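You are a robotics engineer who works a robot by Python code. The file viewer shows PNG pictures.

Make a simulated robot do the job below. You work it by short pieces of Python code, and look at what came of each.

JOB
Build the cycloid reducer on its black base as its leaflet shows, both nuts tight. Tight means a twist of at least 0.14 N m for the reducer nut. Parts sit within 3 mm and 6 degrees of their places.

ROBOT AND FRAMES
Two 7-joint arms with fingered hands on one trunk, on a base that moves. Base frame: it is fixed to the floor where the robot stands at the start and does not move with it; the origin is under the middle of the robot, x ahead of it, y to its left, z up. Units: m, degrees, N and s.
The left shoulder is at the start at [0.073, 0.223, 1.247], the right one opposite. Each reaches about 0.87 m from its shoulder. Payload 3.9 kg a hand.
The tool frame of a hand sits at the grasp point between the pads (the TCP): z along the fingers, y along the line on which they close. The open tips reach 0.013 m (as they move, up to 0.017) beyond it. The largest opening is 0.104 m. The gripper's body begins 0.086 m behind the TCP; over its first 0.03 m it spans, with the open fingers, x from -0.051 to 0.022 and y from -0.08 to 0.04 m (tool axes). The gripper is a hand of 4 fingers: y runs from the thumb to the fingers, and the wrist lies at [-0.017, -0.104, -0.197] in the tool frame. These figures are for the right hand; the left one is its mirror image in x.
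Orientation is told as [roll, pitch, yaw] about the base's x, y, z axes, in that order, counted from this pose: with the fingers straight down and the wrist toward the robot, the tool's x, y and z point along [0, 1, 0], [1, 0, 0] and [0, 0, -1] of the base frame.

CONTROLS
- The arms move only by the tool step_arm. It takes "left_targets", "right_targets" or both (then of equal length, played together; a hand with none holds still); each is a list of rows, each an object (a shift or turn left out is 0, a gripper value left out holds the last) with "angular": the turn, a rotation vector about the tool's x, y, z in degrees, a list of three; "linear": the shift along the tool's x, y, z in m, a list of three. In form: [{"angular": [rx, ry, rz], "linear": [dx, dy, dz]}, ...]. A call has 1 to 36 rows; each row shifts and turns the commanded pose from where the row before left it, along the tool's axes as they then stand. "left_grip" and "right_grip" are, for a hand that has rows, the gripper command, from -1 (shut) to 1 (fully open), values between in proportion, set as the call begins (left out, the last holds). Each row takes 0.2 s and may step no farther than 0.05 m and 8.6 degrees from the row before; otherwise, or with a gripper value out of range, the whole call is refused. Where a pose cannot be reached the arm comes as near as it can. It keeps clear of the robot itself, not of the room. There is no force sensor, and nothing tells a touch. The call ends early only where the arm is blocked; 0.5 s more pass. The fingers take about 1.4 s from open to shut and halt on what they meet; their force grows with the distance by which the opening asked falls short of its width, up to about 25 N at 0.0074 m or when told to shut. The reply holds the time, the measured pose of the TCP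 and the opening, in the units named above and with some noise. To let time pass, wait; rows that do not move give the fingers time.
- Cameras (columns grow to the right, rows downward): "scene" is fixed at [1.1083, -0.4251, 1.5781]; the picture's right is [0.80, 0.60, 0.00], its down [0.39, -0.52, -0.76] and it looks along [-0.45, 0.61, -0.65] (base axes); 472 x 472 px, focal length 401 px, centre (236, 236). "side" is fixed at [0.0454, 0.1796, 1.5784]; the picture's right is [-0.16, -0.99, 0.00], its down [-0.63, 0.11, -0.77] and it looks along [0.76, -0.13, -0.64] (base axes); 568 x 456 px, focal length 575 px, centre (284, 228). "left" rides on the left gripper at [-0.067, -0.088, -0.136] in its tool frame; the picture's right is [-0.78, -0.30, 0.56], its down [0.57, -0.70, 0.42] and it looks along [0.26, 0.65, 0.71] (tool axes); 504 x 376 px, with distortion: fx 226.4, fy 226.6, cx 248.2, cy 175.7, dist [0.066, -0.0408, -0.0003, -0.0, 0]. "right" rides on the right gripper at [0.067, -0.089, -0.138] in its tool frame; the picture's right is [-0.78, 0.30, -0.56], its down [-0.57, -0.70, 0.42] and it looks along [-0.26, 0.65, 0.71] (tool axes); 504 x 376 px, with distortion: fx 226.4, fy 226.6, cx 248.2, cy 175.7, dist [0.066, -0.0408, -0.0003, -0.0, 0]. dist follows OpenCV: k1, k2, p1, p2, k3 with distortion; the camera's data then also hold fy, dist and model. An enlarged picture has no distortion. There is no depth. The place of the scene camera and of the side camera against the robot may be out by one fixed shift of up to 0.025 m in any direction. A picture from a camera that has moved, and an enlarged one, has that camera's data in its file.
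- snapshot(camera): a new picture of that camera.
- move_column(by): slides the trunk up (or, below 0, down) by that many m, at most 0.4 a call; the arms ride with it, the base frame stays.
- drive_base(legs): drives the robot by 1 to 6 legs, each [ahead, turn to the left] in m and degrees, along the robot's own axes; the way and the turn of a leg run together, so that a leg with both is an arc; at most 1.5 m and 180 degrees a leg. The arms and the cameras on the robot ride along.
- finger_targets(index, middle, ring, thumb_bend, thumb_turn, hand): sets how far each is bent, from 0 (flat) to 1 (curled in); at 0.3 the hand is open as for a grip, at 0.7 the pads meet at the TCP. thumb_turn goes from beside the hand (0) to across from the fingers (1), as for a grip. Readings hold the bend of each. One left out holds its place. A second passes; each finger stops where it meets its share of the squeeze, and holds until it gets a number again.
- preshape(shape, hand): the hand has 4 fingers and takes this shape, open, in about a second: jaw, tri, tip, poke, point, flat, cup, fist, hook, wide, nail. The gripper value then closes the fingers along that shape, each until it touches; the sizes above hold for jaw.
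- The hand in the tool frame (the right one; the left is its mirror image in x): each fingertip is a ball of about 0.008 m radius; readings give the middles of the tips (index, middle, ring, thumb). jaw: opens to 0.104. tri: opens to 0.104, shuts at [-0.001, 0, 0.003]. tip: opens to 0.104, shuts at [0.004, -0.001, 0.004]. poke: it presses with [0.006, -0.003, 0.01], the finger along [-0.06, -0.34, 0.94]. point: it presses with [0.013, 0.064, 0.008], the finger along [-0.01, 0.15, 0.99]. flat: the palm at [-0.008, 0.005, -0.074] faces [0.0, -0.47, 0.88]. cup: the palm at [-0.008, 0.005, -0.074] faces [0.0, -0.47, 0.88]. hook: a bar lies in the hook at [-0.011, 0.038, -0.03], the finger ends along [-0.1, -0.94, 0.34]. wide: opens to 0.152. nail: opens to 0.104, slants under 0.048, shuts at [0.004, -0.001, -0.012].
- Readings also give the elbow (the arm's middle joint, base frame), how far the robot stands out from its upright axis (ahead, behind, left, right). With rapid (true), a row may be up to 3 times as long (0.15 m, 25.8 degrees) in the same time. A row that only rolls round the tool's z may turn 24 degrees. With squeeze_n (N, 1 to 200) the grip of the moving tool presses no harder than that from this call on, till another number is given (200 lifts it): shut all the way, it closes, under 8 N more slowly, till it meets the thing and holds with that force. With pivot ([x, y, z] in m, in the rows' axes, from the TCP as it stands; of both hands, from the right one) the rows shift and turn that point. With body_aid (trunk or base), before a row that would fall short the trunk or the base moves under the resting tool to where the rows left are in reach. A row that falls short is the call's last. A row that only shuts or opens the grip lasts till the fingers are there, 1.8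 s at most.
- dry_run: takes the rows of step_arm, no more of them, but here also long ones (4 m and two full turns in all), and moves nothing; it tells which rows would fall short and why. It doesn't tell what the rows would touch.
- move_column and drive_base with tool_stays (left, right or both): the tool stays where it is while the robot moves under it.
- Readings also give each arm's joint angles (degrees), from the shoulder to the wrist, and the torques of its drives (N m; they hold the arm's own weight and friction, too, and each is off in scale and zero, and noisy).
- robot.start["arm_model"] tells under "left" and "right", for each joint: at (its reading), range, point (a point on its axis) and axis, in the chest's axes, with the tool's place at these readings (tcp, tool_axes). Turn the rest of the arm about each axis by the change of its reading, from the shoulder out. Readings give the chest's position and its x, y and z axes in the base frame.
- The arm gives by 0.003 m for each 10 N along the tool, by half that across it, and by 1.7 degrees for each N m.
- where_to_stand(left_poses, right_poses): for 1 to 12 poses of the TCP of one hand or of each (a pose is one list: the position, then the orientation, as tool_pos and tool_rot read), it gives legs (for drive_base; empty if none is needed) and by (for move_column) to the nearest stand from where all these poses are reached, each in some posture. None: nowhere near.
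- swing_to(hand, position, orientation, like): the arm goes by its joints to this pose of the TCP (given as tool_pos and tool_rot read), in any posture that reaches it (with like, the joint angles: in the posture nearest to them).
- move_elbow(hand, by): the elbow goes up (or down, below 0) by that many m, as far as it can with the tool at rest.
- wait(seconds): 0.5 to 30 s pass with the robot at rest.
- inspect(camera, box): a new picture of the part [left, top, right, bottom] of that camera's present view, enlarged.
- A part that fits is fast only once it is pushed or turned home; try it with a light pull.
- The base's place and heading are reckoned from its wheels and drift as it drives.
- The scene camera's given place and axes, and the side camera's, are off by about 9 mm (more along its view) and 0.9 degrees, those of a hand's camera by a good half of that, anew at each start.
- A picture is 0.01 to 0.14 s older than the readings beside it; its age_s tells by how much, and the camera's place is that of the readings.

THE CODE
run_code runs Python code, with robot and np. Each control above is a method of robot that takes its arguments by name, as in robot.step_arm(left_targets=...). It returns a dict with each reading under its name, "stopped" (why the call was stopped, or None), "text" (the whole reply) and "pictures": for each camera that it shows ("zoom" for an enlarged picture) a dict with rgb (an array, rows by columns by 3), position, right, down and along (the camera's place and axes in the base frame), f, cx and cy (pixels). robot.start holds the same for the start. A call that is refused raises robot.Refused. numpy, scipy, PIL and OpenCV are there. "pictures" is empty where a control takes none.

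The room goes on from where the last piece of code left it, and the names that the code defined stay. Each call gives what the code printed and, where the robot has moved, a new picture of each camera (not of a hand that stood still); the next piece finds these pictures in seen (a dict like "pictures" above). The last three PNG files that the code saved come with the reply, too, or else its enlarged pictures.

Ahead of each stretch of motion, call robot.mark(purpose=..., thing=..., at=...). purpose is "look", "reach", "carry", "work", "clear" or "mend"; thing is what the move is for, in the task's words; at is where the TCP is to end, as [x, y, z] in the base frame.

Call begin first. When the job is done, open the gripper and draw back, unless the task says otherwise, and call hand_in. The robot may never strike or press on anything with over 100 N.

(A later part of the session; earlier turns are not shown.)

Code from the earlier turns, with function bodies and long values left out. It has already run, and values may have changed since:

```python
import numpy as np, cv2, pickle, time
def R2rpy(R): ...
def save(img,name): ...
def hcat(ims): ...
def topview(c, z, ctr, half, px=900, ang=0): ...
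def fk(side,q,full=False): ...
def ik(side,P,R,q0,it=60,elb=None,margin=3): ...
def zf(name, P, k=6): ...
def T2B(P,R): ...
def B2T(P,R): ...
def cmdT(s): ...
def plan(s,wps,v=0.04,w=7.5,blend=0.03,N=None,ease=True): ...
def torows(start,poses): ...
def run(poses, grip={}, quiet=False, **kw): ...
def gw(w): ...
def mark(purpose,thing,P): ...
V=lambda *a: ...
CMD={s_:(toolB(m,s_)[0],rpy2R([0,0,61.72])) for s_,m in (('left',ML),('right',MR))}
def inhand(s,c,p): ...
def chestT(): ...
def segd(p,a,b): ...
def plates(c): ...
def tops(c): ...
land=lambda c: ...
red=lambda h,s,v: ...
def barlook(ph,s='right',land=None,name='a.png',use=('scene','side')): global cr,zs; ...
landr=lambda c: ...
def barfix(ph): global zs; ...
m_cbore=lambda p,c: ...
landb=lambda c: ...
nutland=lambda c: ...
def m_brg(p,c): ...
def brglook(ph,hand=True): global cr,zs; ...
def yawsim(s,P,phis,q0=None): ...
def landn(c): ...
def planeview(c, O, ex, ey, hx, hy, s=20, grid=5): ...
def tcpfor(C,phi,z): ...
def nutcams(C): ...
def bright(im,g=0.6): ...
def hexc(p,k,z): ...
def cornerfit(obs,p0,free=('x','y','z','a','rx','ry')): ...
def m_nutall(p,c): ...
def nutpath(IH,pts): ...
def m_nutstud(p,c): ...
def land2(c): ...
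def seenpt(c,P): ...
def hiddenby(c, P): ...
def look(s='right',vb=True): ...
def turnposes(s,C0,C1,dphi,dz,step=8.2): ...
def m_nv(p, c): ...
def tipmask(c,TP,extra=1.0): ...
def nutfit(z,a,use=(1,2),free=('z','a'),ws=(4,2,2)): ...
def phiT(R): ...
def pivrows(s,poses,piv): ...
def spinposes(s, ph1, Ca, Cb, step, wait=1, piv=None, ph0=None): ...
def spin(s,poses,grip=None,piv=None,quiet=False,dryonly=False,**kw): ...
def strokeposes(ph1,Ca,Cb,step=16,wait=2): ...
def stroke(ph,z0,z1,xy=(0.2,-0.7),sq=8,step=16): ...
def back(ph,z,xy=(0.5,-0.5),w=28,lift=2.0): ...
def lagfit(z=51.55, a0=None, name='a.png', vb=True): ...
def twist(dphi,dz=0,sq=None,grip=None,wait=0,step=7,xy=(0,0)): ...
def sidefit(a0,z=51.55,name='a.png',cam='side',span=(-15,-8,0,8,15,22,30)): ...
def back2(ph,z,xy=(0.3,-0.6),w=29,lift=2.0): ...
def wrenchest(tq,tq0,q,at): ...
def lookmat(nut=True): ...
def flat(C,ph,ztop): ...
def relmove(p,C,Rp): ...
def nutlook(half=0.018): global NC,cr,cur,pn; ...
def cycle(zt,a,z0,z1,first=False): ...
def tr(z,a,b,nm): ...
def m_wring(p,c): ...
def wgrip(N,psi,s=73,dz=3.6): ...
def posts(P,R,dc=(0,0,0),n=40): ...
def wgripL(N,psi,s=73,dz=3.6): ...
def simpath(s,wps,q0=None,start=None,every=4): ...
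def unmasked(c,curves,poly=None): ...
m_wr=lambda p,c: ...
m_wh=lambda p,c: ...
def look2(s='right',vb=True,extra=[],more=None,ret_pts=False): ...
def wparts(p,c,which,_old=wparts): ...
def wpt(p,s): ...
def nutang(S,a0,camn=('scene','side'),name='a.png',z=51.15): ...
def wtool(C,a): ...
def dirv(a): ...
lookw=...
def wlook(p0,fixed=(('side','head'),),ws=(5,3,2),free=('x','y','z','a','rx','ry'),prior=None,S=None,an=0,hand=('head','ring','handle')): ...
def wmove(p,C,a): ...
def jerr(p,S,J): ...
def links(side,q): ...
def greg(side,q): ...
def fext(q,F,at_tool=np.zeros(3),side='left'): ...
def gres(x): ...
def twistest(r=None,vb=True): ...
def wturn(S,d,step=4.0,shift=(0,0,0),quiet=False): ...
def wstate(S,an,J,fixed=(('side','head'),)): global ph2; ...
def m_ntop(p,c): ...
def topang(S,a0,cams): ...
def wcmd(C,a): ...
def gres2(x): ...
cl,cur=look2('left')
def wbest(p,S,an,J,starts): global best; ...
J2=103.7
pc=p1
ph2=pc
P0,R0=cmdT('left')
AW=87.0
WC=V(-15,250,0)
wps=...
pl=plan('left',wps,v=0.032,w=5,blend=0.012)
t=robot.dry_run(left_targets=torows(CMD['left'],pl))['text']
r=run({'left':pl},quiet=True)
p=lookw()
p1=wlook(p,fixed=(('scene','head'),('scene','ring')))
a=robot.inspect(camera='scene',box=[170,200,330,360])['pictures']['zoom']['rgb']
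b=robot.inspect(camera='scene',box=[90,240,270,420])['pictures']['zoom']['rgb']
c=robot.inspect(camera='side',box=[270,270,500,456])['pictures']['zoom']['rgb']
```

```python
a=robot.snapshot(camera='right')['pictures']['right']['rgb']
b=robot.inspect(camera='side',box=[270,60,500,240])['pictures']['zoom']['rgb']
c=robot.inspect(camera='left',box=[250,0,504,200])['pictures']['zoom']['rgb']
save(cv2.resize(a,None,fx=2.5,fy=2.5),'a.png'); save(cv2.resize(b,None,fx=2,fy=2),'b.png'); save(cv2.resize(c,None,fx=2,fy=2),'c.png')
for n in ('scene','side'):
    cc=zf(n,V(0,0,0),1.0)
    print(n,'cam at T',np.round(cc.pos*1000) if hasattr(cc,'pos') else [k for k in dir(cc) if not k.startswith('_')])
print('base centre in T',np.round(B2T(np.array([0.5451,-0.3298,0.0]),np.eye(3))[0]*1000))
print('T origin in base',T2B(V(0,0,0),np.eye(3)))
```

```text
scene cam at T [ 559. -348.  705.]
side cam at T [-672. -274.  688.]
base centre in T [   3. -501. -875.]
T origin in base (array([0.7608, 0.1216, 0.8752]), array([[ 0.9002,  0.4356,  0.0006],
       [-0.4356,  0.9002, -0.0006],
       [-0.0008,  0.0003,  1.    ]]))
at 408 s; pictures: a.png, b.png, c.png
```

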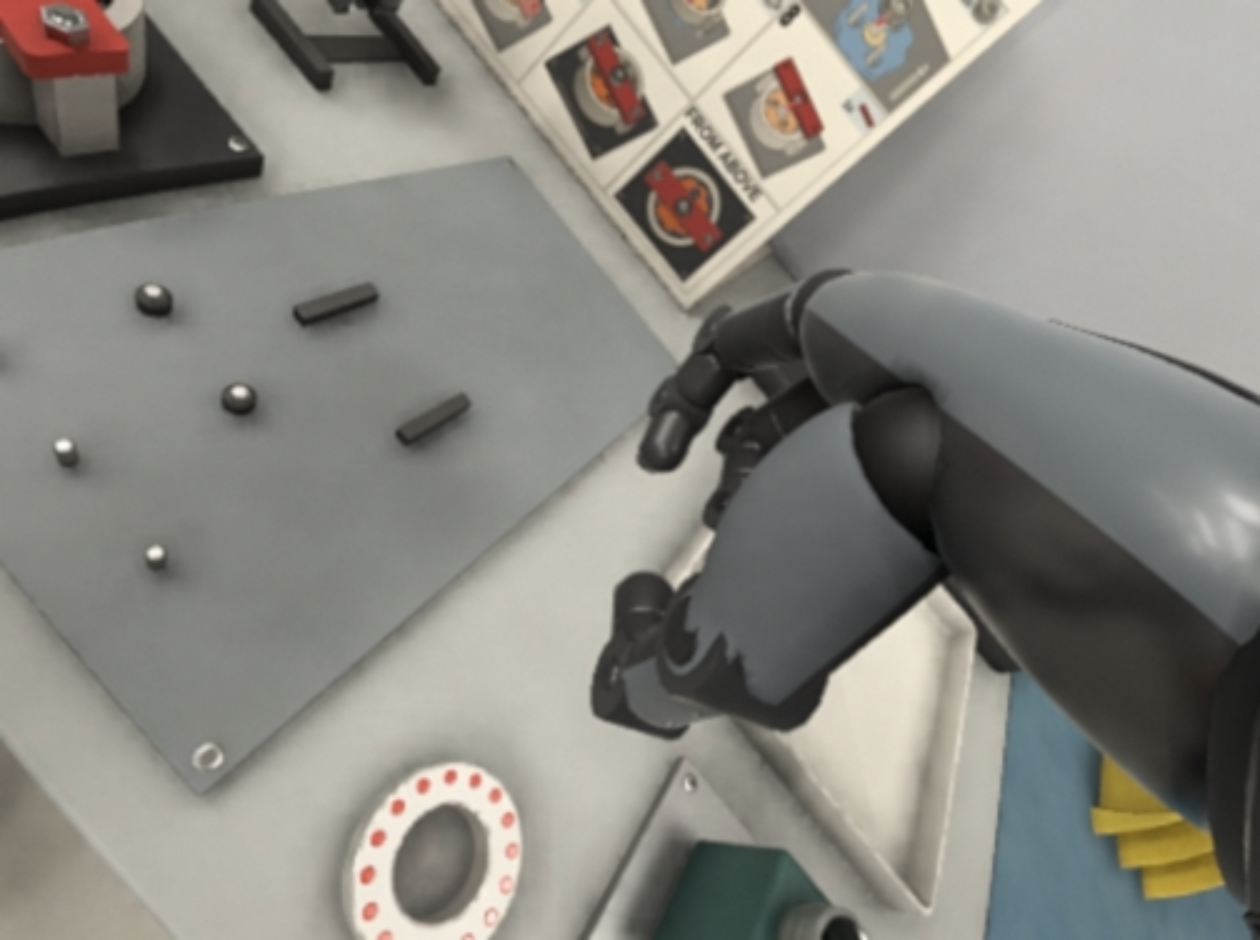

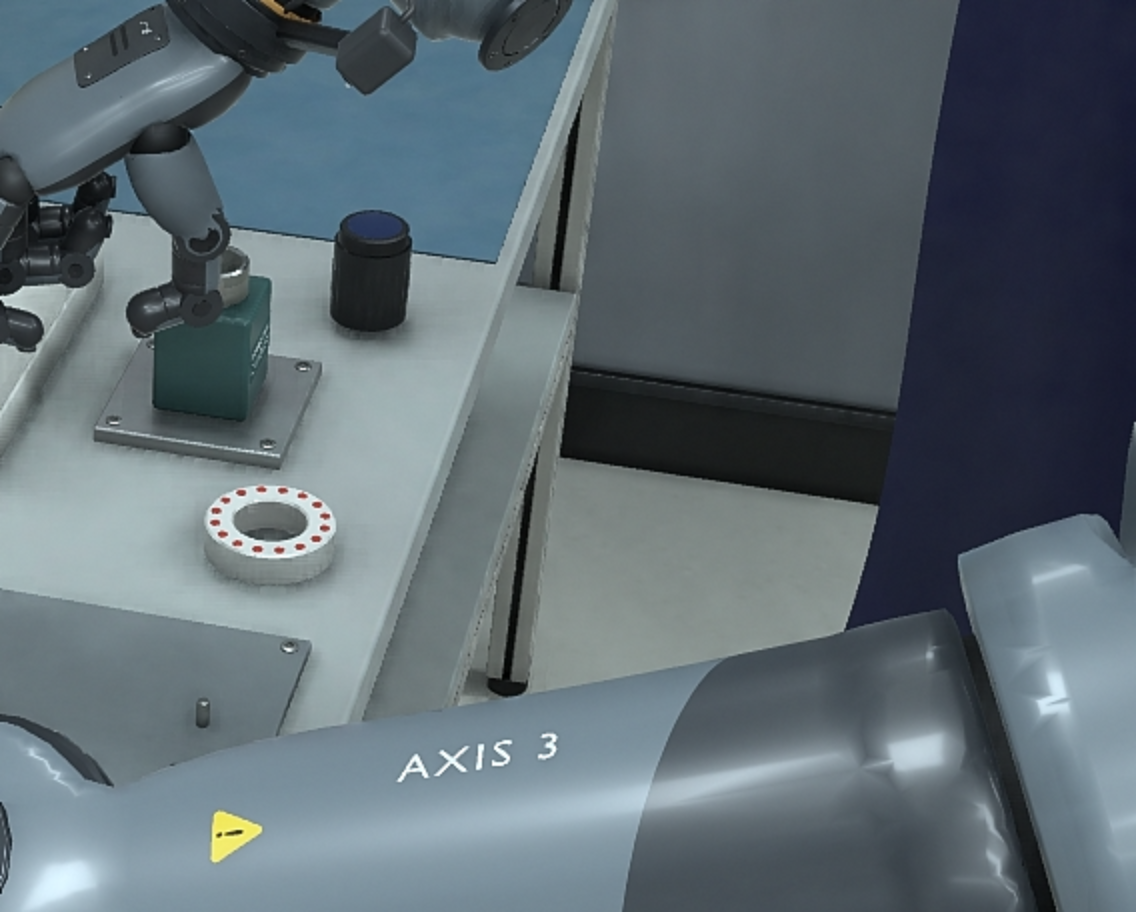

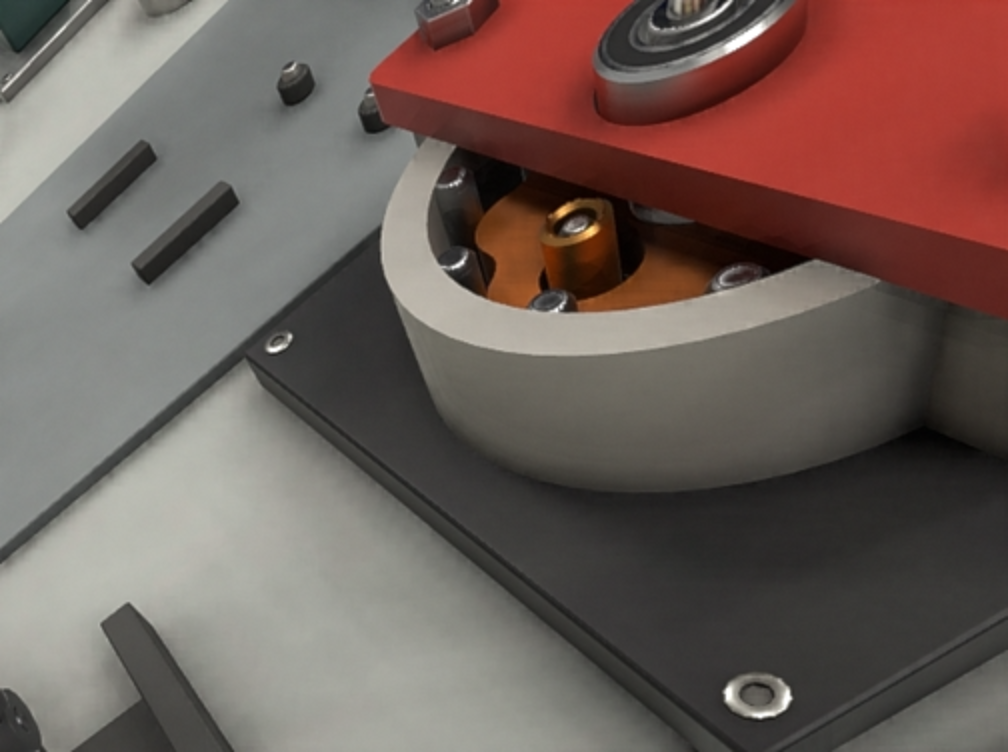

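```python
sn={n:robot.snapshot(camera=n)['pictures'][n] for n in ('scene','side')}
cs={n:zf(n,V(0,0,0),1.0) for n in ('scene','side')}
for n in cs: print(n,cs[n].img.shape,[k for k in dir(cs[n]) if not k.startswith('_')])
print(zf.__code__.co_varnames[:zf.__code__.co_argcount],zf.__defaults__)
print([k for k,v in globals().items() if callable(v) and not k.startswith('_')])
save(sn['side']['rgb'],'a.png')
```

```text
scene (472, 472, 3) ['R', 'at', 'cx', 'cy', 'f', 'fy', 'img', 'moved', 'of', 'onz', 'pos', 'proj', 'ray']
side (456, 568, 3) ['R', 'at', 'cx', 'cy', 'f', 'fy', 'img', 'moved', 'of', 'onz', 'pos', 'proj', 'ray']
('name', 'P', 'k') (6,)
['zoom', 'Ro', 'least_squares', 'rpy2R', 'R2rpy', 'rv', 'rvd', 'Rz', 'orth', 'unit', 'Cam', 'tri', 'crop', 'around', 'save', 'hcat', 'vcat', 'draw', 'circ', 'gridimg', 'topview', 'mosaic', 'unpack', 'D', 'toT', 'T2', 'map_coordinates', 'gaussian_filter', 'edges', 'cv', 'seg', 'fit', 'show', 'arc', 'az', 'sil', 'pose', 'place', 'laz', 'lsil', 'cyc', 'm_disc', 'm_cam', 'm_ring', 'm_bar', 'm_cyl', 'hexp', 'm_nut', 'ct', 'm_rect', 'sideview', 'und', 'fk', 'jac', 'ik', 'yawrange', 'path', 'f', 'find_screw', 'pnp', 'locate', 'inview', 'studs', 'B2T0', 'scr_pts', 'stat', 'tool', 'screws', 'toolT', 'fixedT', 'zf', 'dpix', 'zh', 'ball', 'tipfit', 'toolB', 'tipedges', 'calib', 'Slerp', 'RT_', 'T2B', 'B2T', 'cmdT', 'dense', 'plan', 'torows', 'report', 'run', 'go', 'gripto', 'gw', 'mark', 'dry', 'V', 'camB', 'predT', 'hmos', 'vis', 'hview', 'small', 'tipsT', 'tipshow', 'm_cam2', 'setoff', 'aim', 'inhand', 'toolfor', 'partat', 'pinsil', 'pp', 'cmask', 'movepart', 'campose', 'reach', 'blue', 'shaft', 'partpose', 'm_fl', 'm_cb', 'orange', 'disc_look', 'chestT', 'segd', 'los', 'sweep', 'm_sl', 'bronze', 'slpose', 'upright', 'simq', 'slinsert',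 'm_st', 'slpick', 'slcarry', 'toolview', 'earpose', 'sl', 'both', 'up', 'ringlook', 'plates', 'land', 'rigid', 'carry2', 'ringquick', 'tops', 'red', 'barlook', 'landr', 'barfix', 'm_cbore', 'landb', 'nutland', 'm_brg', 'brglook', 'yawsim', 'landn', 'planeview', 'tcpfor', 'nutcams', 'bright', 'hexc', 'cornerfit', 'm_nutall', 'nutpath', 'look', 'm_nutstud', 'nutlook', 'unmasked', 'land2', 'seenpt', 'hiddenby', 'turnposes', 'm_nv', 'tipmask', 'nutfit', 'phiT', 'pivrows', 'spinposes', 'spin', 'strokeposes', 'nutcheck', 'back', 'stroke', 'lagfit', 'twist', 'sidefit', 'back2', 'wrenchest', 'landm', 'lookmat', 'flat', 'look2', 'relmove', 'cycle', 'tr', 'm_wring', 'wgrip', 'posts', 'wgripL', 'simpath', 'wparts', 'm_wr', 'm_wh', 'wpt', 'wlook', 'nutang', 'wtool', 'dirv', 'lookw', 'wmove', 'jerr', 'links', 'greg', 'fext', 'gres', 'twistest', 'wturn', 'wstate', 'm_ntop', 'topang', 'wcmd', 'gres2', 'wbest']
at 408 s; pictures: a.png
```

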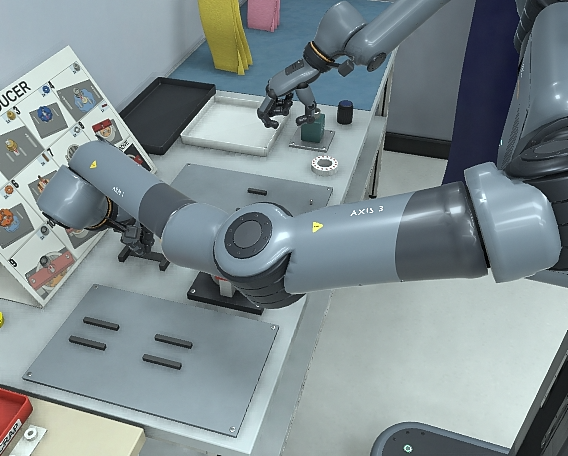

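```python
import inspect as _i
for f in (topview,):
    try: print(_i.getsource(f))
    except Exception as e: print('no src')
def floormap(c,z=-875,x0=-700,x1=1300,y0=-900,y1=500,s=2.5):
    xs=np.arange(x0,x1,s); ys=np.arange(y1,y0,-s); X,Y=np.meshgrid(xs,ys)
    P=np.stack([X,Y,np.full_like(X,z)],-1).reshape(-1,3)/1000.
    u=c.proj(P).reshape(X.shape+(2,)).astype(np.float32)
    im=cv2.remap(c.img,u[...,0],u[...,1],cv2.INTER_LINEAR)
    im=np.ascontiguousarray(im)
    for x in range(int(np.ceil(x0/200))*200,x1,200):
        cv2.line(im,(int((x-x0)/s),0),(int((x-x0)/s),im.shape[0]),(0,200,0),1); cv2.putText(im,str(x),(int((x-x0)/s)+2,12),0,0.4,(255,255,0),1)
    for y in range(int(np.ceil(y0/200))*200,y1,200):
        cv2.line(im,(0,int((y1-y)/s)),(im.shape[1],int((y1-y)/s)),(0,200,0),1); cv2.putText(im,str(y),(2,int((y1-y)/s)-2),0,0.4,(255,255,0),1)
    return im
save(hcat([floormap(cs['scene']),floormap(cs['side'])]),'a.png')
```

```text
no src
at 408 s; pictures: a.png
```

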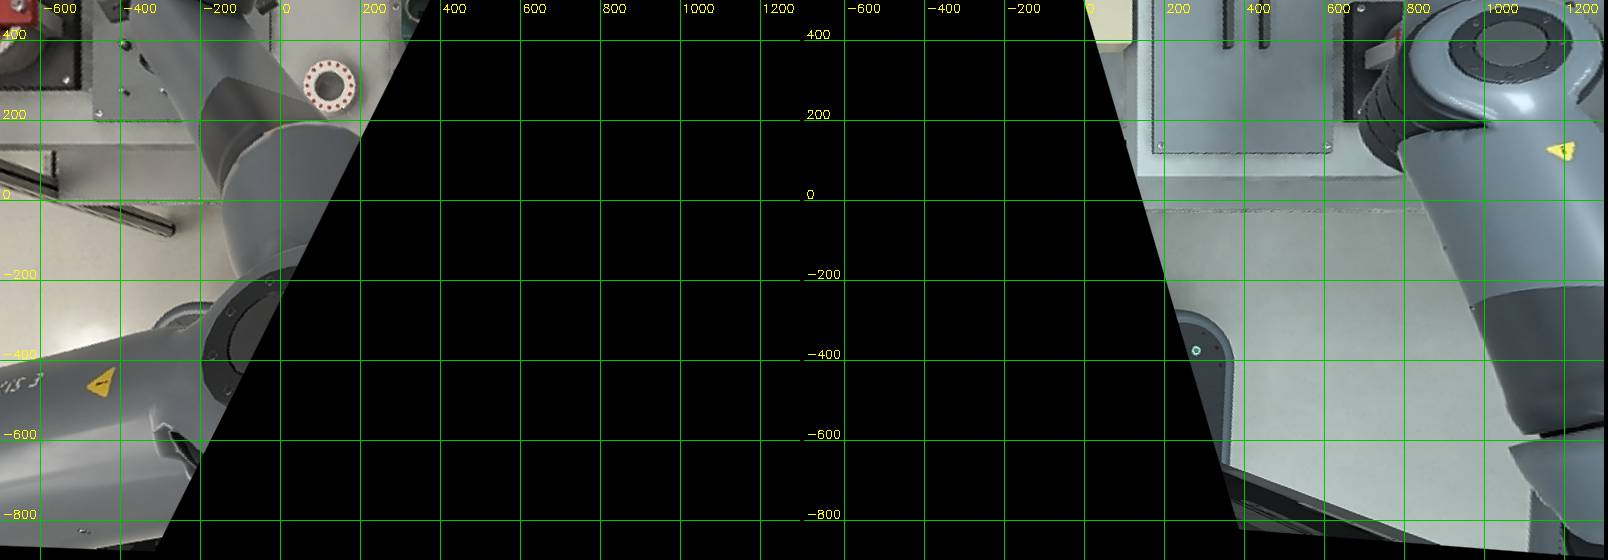

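```python
P0,R0=cmdT('left')
wps=[(P0+V(0,-5,95),R0),(V(-25,0,115),R0),(V(-30,-150,115),R0)]
pl=plan('left',wps,v=0.042,w=5,blend=0.03)
print(len(pl)); print(np.round([B2T(*q)[0]*1000 for q in pl],1))
t=robot.dry_run(left_targets=torows(CMD['left'],pl))['text']; print(t[:200])
if t.startswith('every row'):
    mark('mend','find the dropped wrench',wps[-1][0])
    r=run({'left':pl},{'left':gw(40)},quiet=True)
    a=robot.snapshot(camera='left')['pictures']['left']['rgb']
    save(cv2.resize(a,None,fx=2.5,fy=2.5,interpolation=cv2.INTER_CUBIC),'a.png')
```

```text
12
[[ -16.2  174.9   30.1]
 [ -16.2  173.2   62.2]
 [ -16.6  164.7  100.7]
 [ -18.5  127.1  110.6]
 [ -20.5   87.   112. ]
 [ -22.6   46.8  113.4]
 [ -24.6    6.7  114.6]
 [ -26.1  -33.5  115. ]
 [ -27.5  -73.7  115. ]
 [ -28.8 -113.8  115. ]
 [ -29.7 -140.   115. ]
 [ -30.  -150.   115. ]]
every row is in reach
left fingertips at the last pose, as now bent (base frame): [[0.67, -0.008, 0.987], [0.677, 0.009, 0.988], [0.674, 0.03, 1.055], [0.667, 0.003, 0.989]]
at 412 s; pictures: scene, left, side, a.png
```

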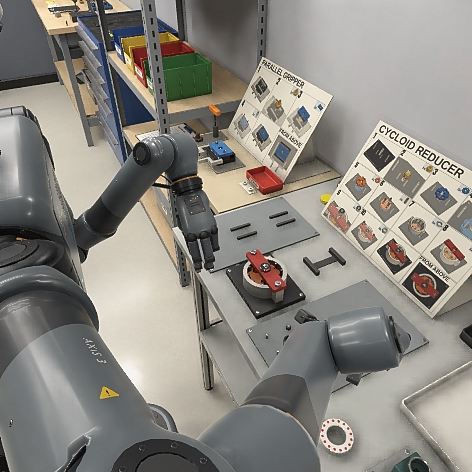

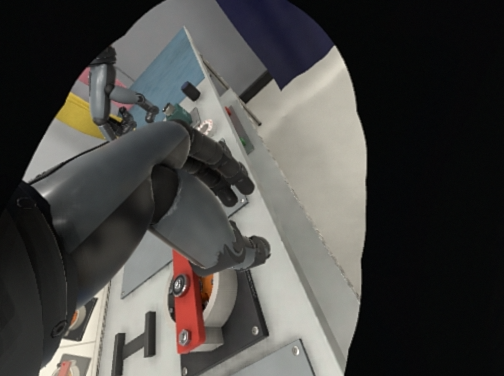

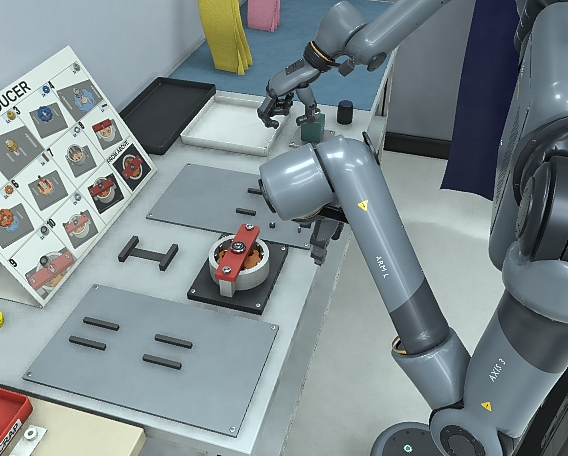

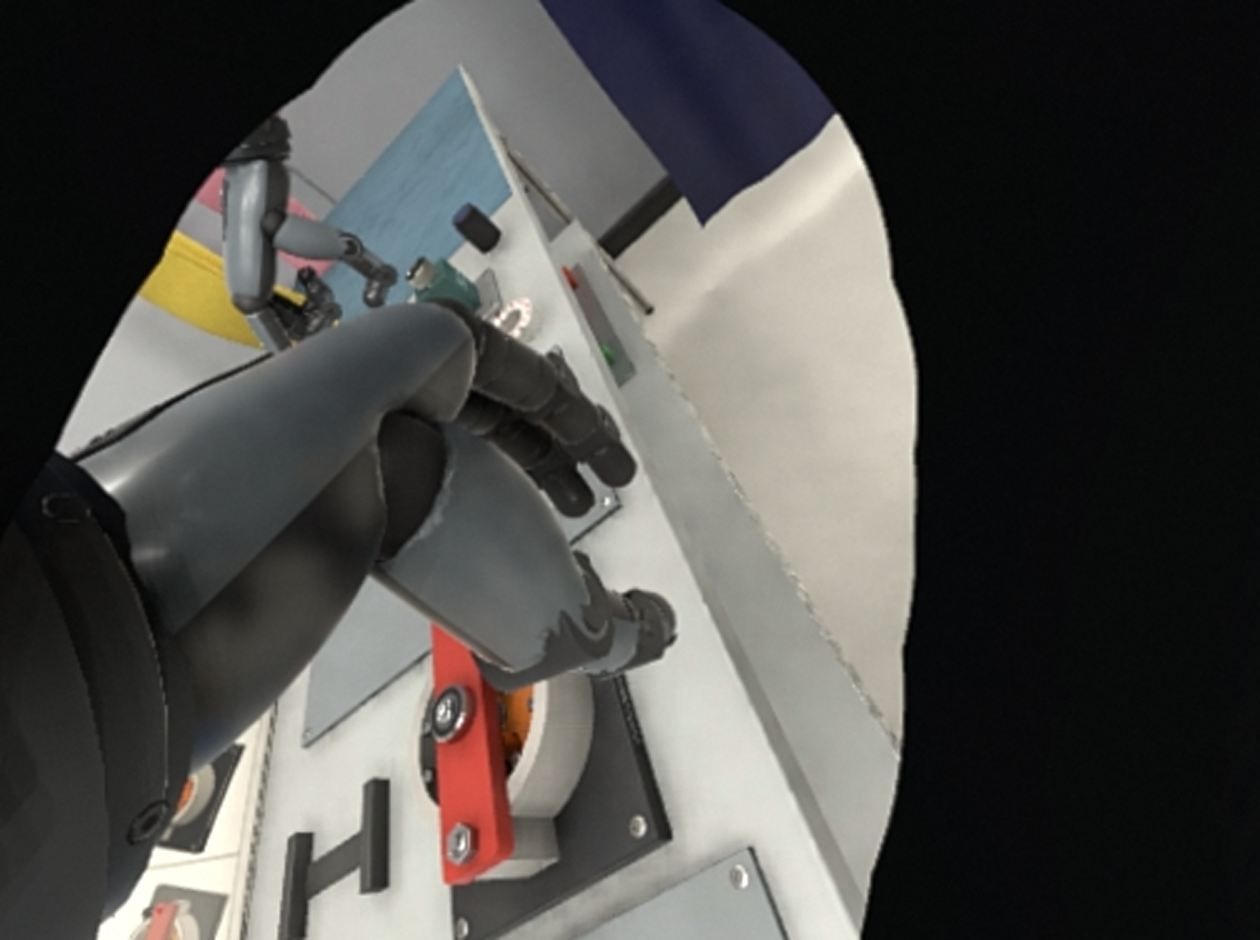

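```python
mark('mend','find the dropped wrench',cmdT('left')[0])
r=robot.move_elbow(hand='left',by=0.22)
print(r['stopped']); print(r['text'][:700])
RD=r
a=robot.snapshot(camera='left')['pictures']['left']['rgb']
save(cv2.resize(a,None,fx=2.5,fy=2.5,interpolation=cv2.INTER_CUBIC),'a.png')
```

```text
None
time: 412.7
left_tool_pos: [0.6688, -0.0032, 0.9932]
left_tool_rot: [1.1, -4.3, -27.8]
left_width: 0.0402
left_shape: tri
left_bend: [0.55, 0.54, 0.95, 0.54, 1.0]
left_fingertips: [[-0.0097, 0.0274, 0.0039], [0.0113, 0.0278, 0.0039], [0.0298, -0.0067, -0.0537], [-0.0006, -0.0284, 0.0029]]
left_joint angles: [0.5, 8.2, -21.0, 143.8, 48.7, -110.7, -36.6]
left_joint torques: [8.78, -2.65, 0.72, 6.28, 0.05, 0.48, 0.04]
left_elbow: [0.3684, -0.1197, 0.958]
left hand out of reach, approached as far as the arm can: row 1
right_tool_pos: [1.0537, -0.0095, 0.9767]
right_tool_rot: [0.0, -0.2, 83.9]
right_width: 0.0344
right_shape: nail
right_bend: [0.68, 0.93, 0.95, 0.49, 1.0]
right_fingertips: [[0.00
at 413 s; pictures: scene, side, a.png
```

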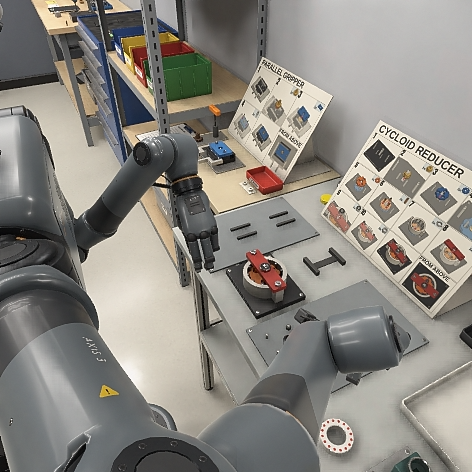

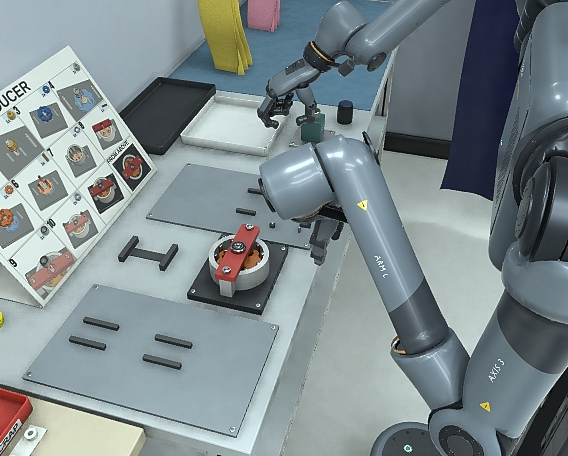

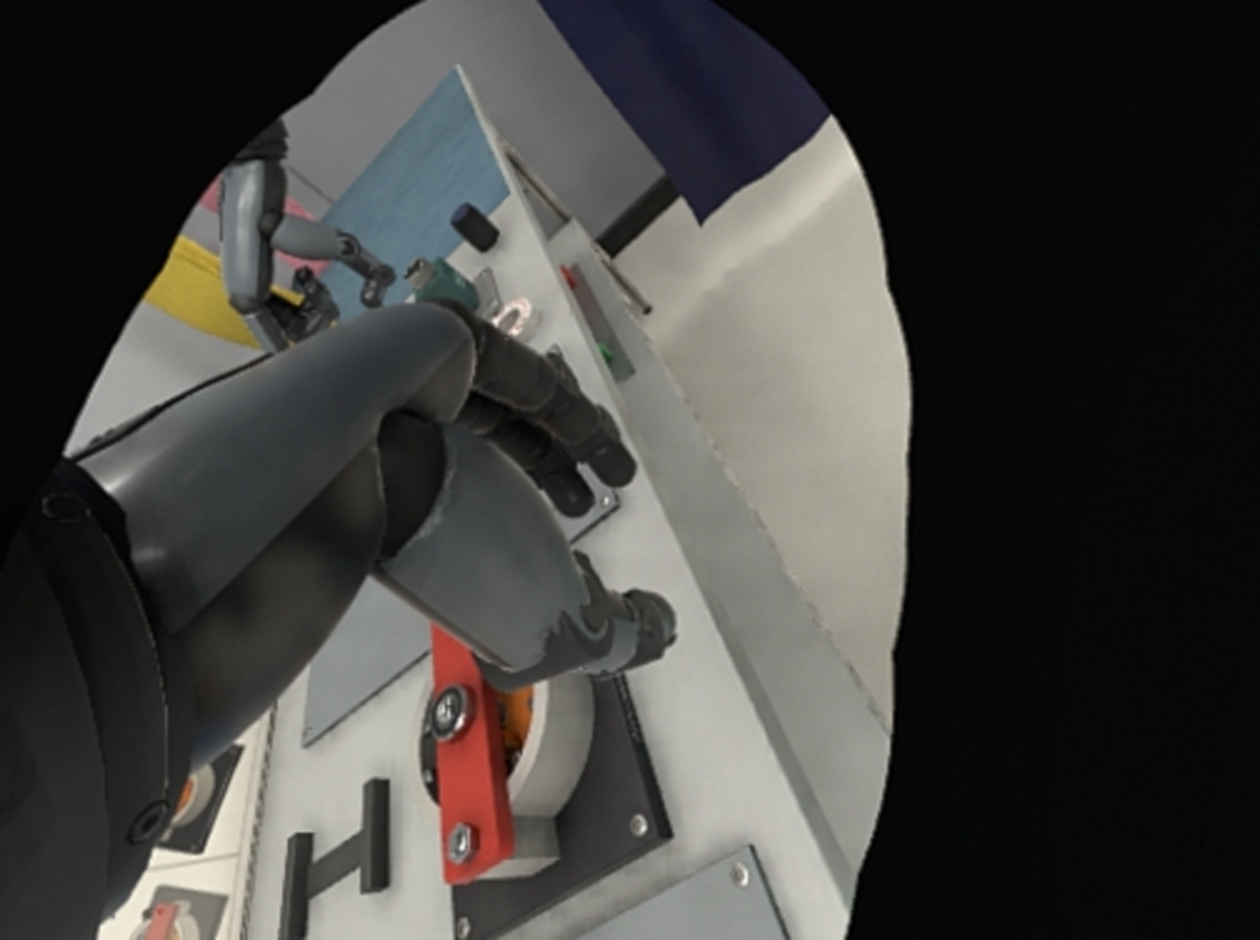

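```python
cp,cR=chestT(); q0=np.array(RD['left_joint angles'])
def fkT(s,q):
    P,R,pts,axs=fk(s,q,True); return cR@P+cp,cR@R,pts@cR.T+cp
print(np.round(fkT('left',q0)[0]*1000))
R0=cmdT('left')[1]
for Pt in (V(-30,-150,115),V(-30,-110,115),V(0,-130,115),V(30,-140,110),V(-40,-100,130)):
    for seed in ([33,66,-54,133,74,-49,-15],):
        q,e=ik('left',cR.T@(Pt-cp),cR.T@R0,np.array(seed,float))
        P,R,W=fkT('left',q); cam=P+R@np.array([-0.067,-0.088,-0.136])
        dev=[fkT('left',q0+(q-q0)*t)[0] for t in np.linspace(0,1,7)]
        print(np.round(Pt*1000),np.round(q).astype(int).tolist(),round(e*1000,1),'elbow',np.round(W[3]*1000),'cam-forearm',round(segd(cam,W[4],W[5])*1000))
        print('   ',np.round(np.array(dev)*1000).astype(int).tolist())
P,R,W=fkT('left',q0); cam=P+R@np.array([-0.067,-0.088,-0.136]); print('now',round(segd(cam,W[4],W[5])*1000))
```

```text
[ -27. -151.  117.]
[ -30. -150.  115.] [1, 6, -20, 141, 48, -112, -38] 10.0 elbow [-235. -384.   83.] cam-forearm 39
    [[-27, -151, 117], [-27, -150, 116], [-27, -148, 115], [-27, -147, 114], [-27, -145, 113], [-27, -144, 112], [-27, -142, 111]]
[ -30. -110.  115.] [38, 70, -48, 140, 86, -53, -20] 0.0 elbow [-458. -262.  307.] cam-forearm 102
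    [[-27, -151, 117], [-4, -145, 124], [11, -144, 124], [15, -145, 120], [8, -141, 114], [-7, -129, 111], [-30, -110, 115]]
[   0. -130.  115.] [21, 47, -35, 141, 70, -75, -18] 0.1 elbow [-401. -288.  186.] cam-forearm 92
    [[-27, -151, 117], [-15, -145, 120], [-6, -142, 122], [1, -139, 121], [4, -137, 120], [4, -134, 117], [0, -130, 115]]
[  30. -140.  110.] [32, 52, -48, 141, 68, -65, -10] 0.1 elbow [-408. -251.  225.] cam-forearm 101
    [[-27, -151, 117], [-3, -145, 126], [17, -144, 129], [30, -146, 128], [37, -147, 123], [37, -145, 116], [30, -140, 110]]
[ -40. -100.  130.] [40, 72, -45, 139, 92, -54, -23] 0.0 elbow [-461. -263.  320.] cam-forearm 101
    [[-27, -151, 117], [-5, -144, 124], [7, -143, 125], [9, -141, 122], [0, -135, 119], [-17, -122, 121], [-40, -100, 130]]
now 42
at 413 s; pictures: none, as the robot has not moved
```

```python
Pt=V(-30,-110,115); Pb,Rb=T2B(Pt,R0)
print(R2rpy(Rb))
mark('mend','find the dropped wrench',Pt)
r=robot.swing_to(hand='left',position=[float(x) for x in Pb],orientation=[float(x) for x in R2rpy(Rb)],like=[38,70,-48,140,86,-53,-20])
print(r['stopped']); print(r['text'][:600])
RD=r; CMD['left']=(Pb,Rb)
a=robot.snapshot(camera='left')['pictures']['left']['rgb']
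save(cv2.resize(a,None,fx=2.5,fy=2.5,interpolation=cv2.INTER_CUBIC),'a.png')
```

```text
[  0.0191   0.0457 -25.8221]
None
time: 415.1
left_tool_pos: [0.6862, 0.0348, 0.9896]
left_tool_rot: [0.1, 0.0, -26.0]
left_width: 0.0402
left_shape: tri
left_bend: [0.55, 0.54, 0.95, 0.54, 1.0]
left_fingertips: [[-0.0097, 0.0274, 0.0039], [0.0113, 0.0278, 0.0039], [0.0298, -0.0067, -0.0537], [-0.0006, -0.0284, 0.0029]]
left_joint angles: [40.5, 67.6, -49.4, 140.0, 82.1, -58.2, -14.0]
left_joint torques: [12.98, 5.03, 8.27, 2.44, -0.69, 0.49, -0.01]
left_elbow: [0.2449, 0.0898, 1.1765]
right_tool_pos: [1.0539, -0.0097, 0.9768]
right_tool_rot: [0.0, -0.2, 83.9]
right_width: 0.0344
right_shape: nail
right_bend: [0.68, 0.93, 0.95
at 415 s; pictures: scene, left, side, a.png
```

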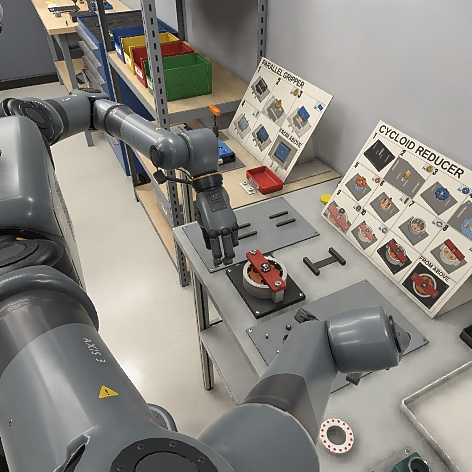

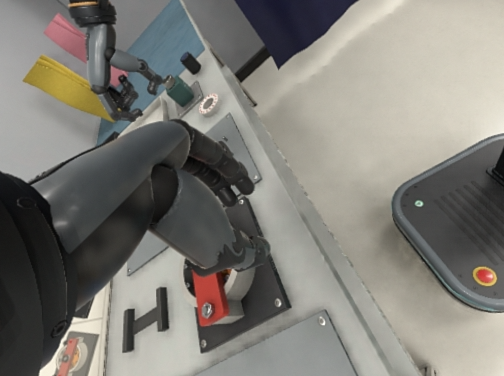

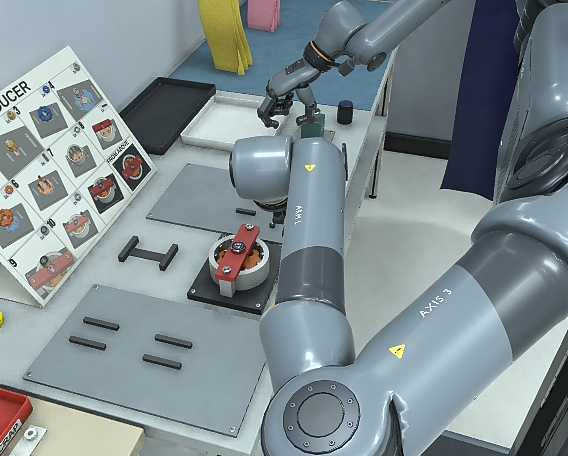

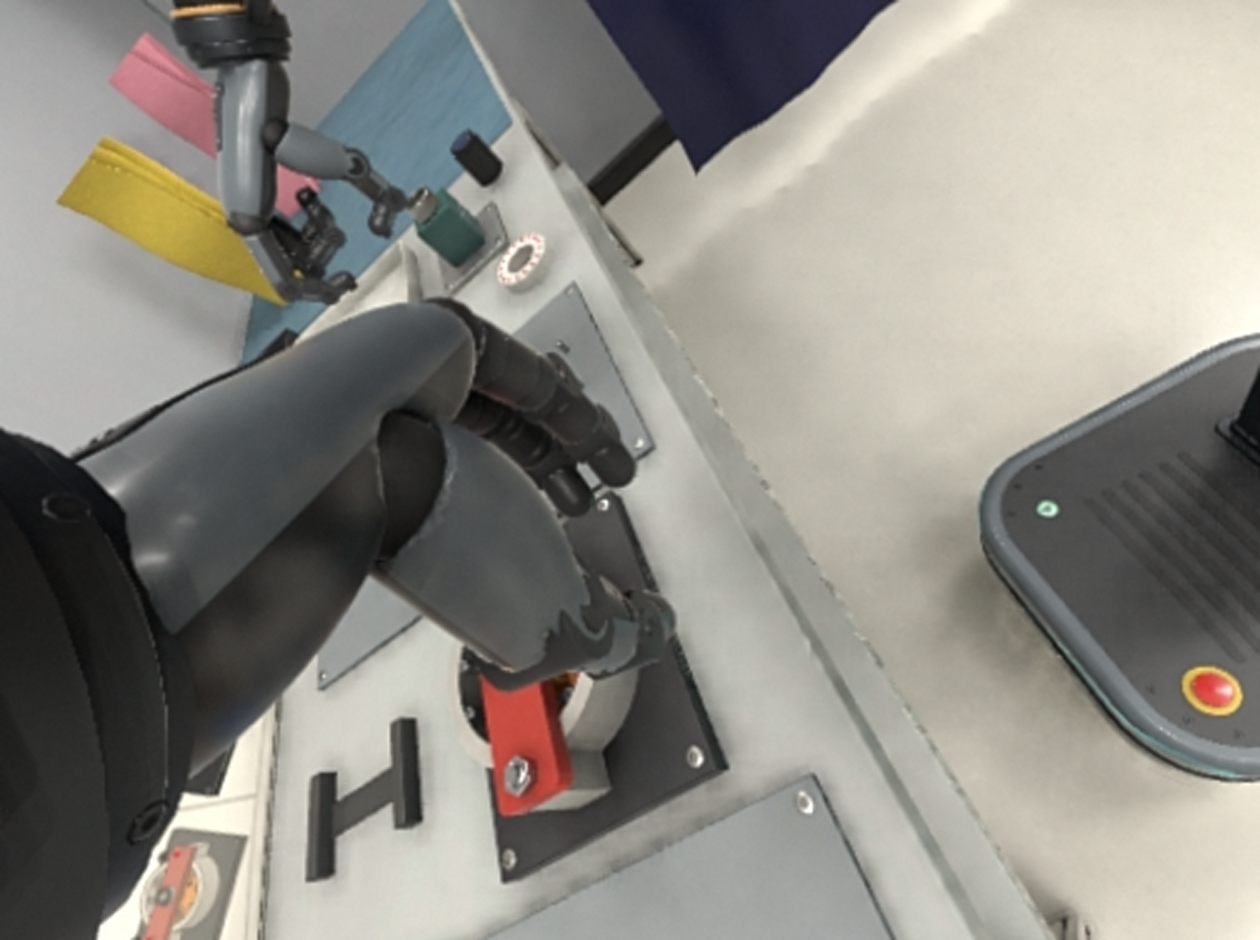

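```python
ims=[]
for box in ([330,150,504,290],[330,240,504,376],[230,60,400,200]):
    ims.append(bright(robot.inspect(camera='left',box=box)['pictures']['zoom']['rgb'],0.9))
save(hcat([cv2.resize(i,None,fx=1.2,fy=1.2) for i in ims]),'a.png')
a=robot.inspect(camera='scene',box=[120,300,280,460])['pictures']['zoom']['rgb']
b=robot.inspect(camera='scene',box=[300,150,472,330])['pictures']['zoom']['rgb']
c=robot.inspect(camera='scene',box=[300,300,472,472])['pictures']['zoom']['rgb']
save(hcat([cv2.resize(i,None,fx=1.3,fy=1.3) for i in (a,b,c)]),'b.png')
a=robot.inspect(camera='side',box=[0,40,280,260])['pictures']['zoom']['rgb']
b=robot.inspect(camera='side',box=[0,240,280,456])['pictures']['zoom']['rgb']
save(hcat([cv2.resize(i,None,fx=1.5,fy=1.5) for i in (a,b)]),'c.png')
```

```text
at 415 s; pictures: a.png, b.png, c.png
```

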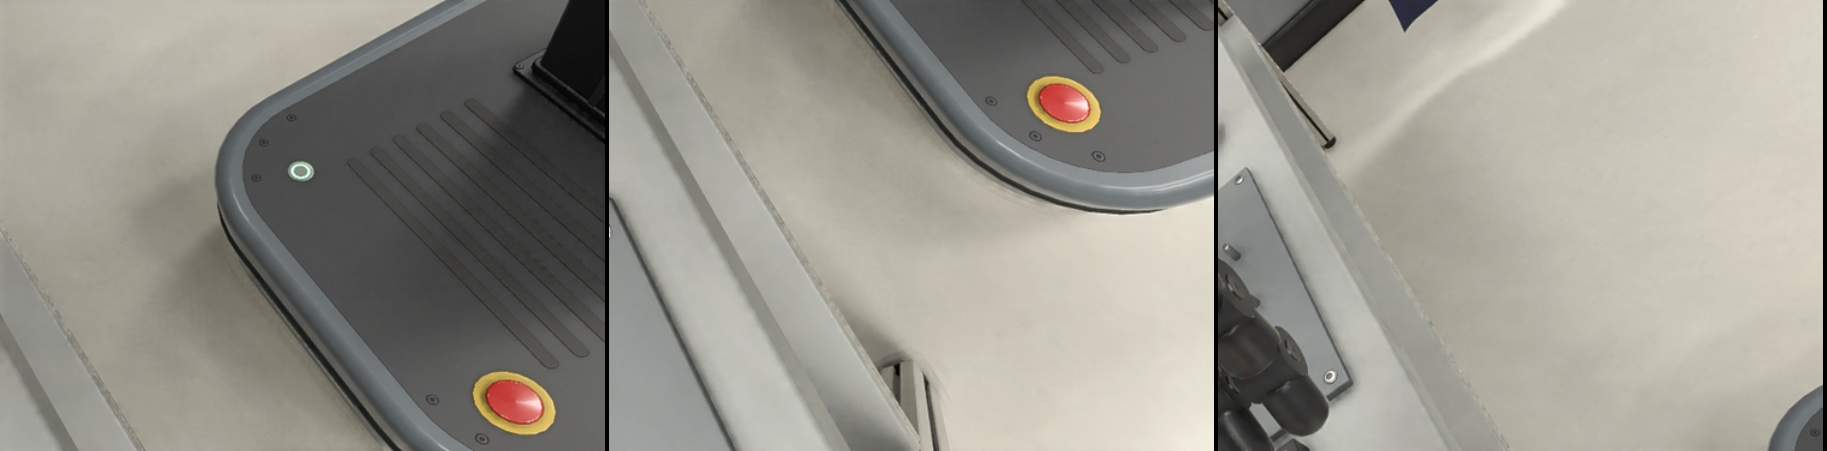

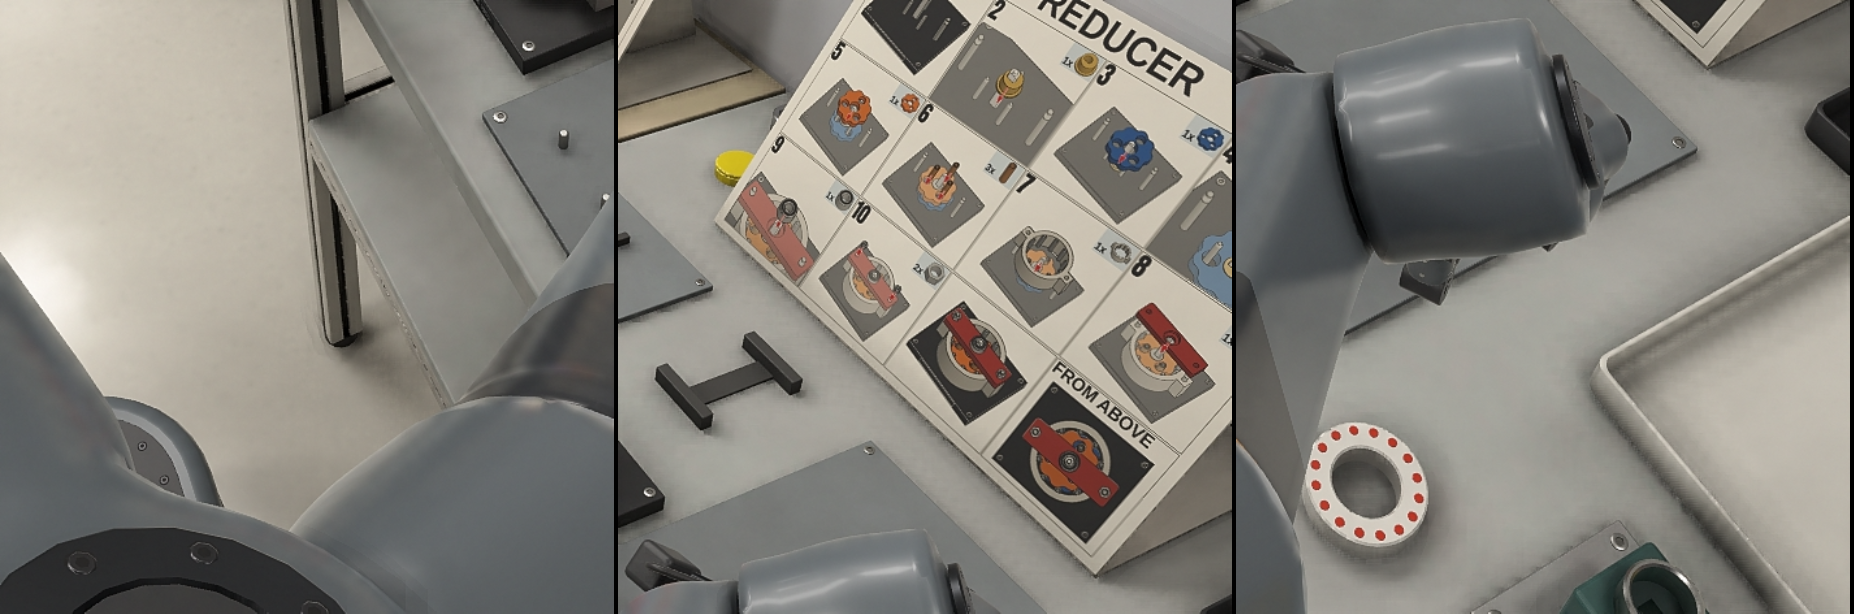

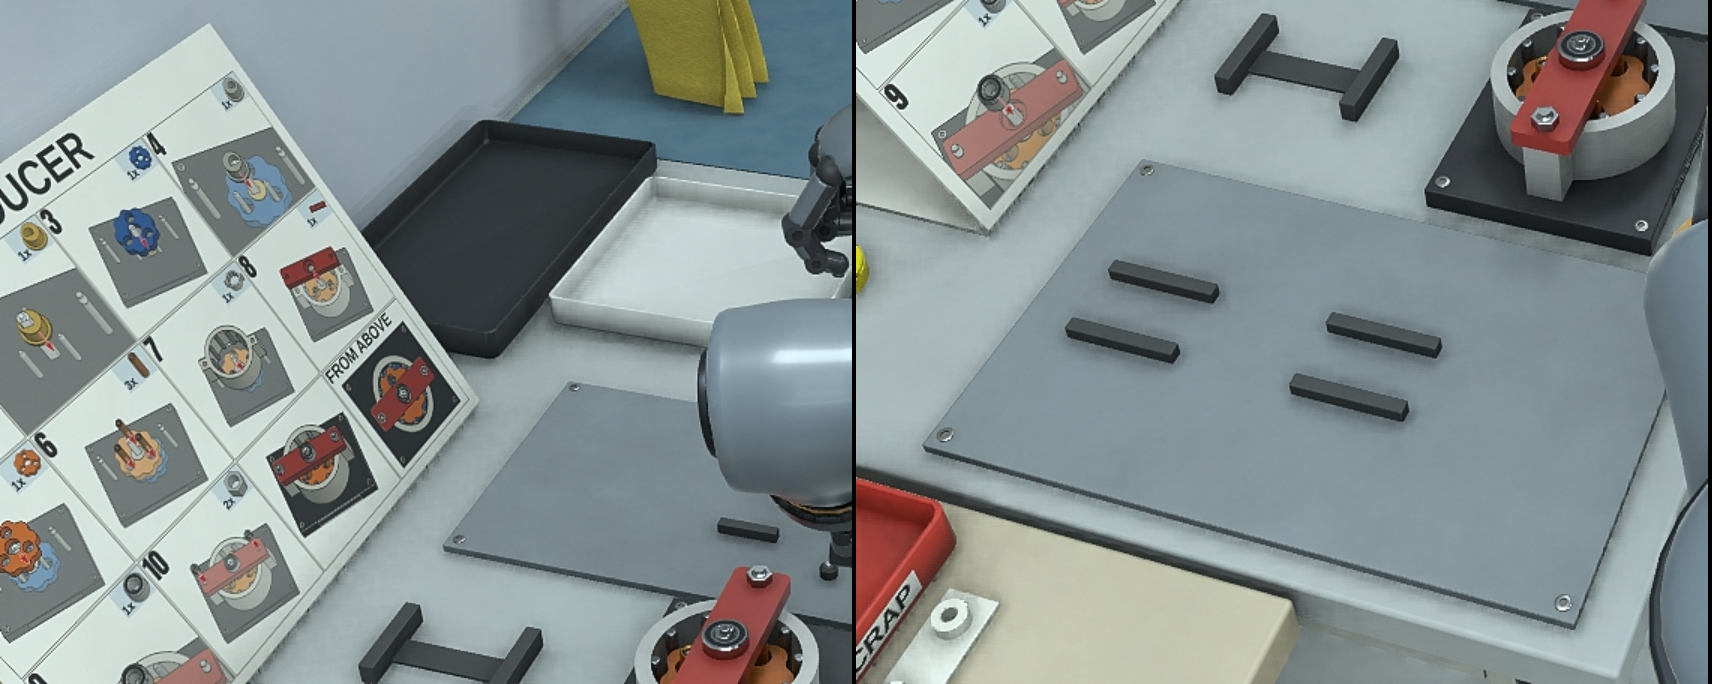

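```python
sp=robot.start['pictures']
print(sp.keys(), {k:type(v) for k,v in sp['left'].items()})
def projraw(pic,PT):
    PB=np.array([T2B(V(0,0,0),np.eye(3))[0]])+PT@T2B(V(0,0,0),np.eye(3))[1].T
    d=PB-np.array(pic['position']); x=d@np.array(pic['right']); y=d@np.array(pic['down']); z=d@np.array(pic['along'])
    bad=z<0.05; z=np.where(bad,1,z); x=x/z; y=y/z
    if pic.get('dist') is not None:
        k=pic['dist']; r2=x*x+y*y; bad|=r2>2.2; f=1+k[0]*r2+k[1]*r2*r2; x=x*f; y=y*f
    u=np.stack([pic['cx']+pic['f']*x,pic['cy']+pic.get('fy',pic['f'])*y],-1); u[bad]=-100
    return u
class RawC:
    def __init__(s,pic): s.pic=pic; s.img=pic['rgb']
    def proj(s,P): return projraw(s.pic,np.asarray(P))
ims=[floormap(RawC(sp[n]),x0=-1200,x1=1400,y0=-1800,y1=400,s=4) for n in ('left','right')]
save(hcat(ims),'a.png'); save(hcat([cv2.resize(sp[n]['rgb'],None,fx=1.6,fy=1.6) for n in ('left','right')]),'b.png')
```

```text
dict_keys(['scene', 'right', 'left', 'side']) {'position': <class 'numpy.ndarray'>, 'right': <class 'numpy.ndarray'>, 'down': <class 'numpy.ndarray'>, 'along': <class 'numpy.ndarray'>, 'f': <class 'float'>, 'cx': <class 'float'>, 'cy': <class 'float'>, 'fy': <class 'float'>, 'dist': <class 'numpy.ndarray'>, 'model': <class 'str'>, 'age_s': <class 'float'>, 'rgb': <class 'numpy.ndarray'>}
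at 415 s; pictures: a.png, b.png
```

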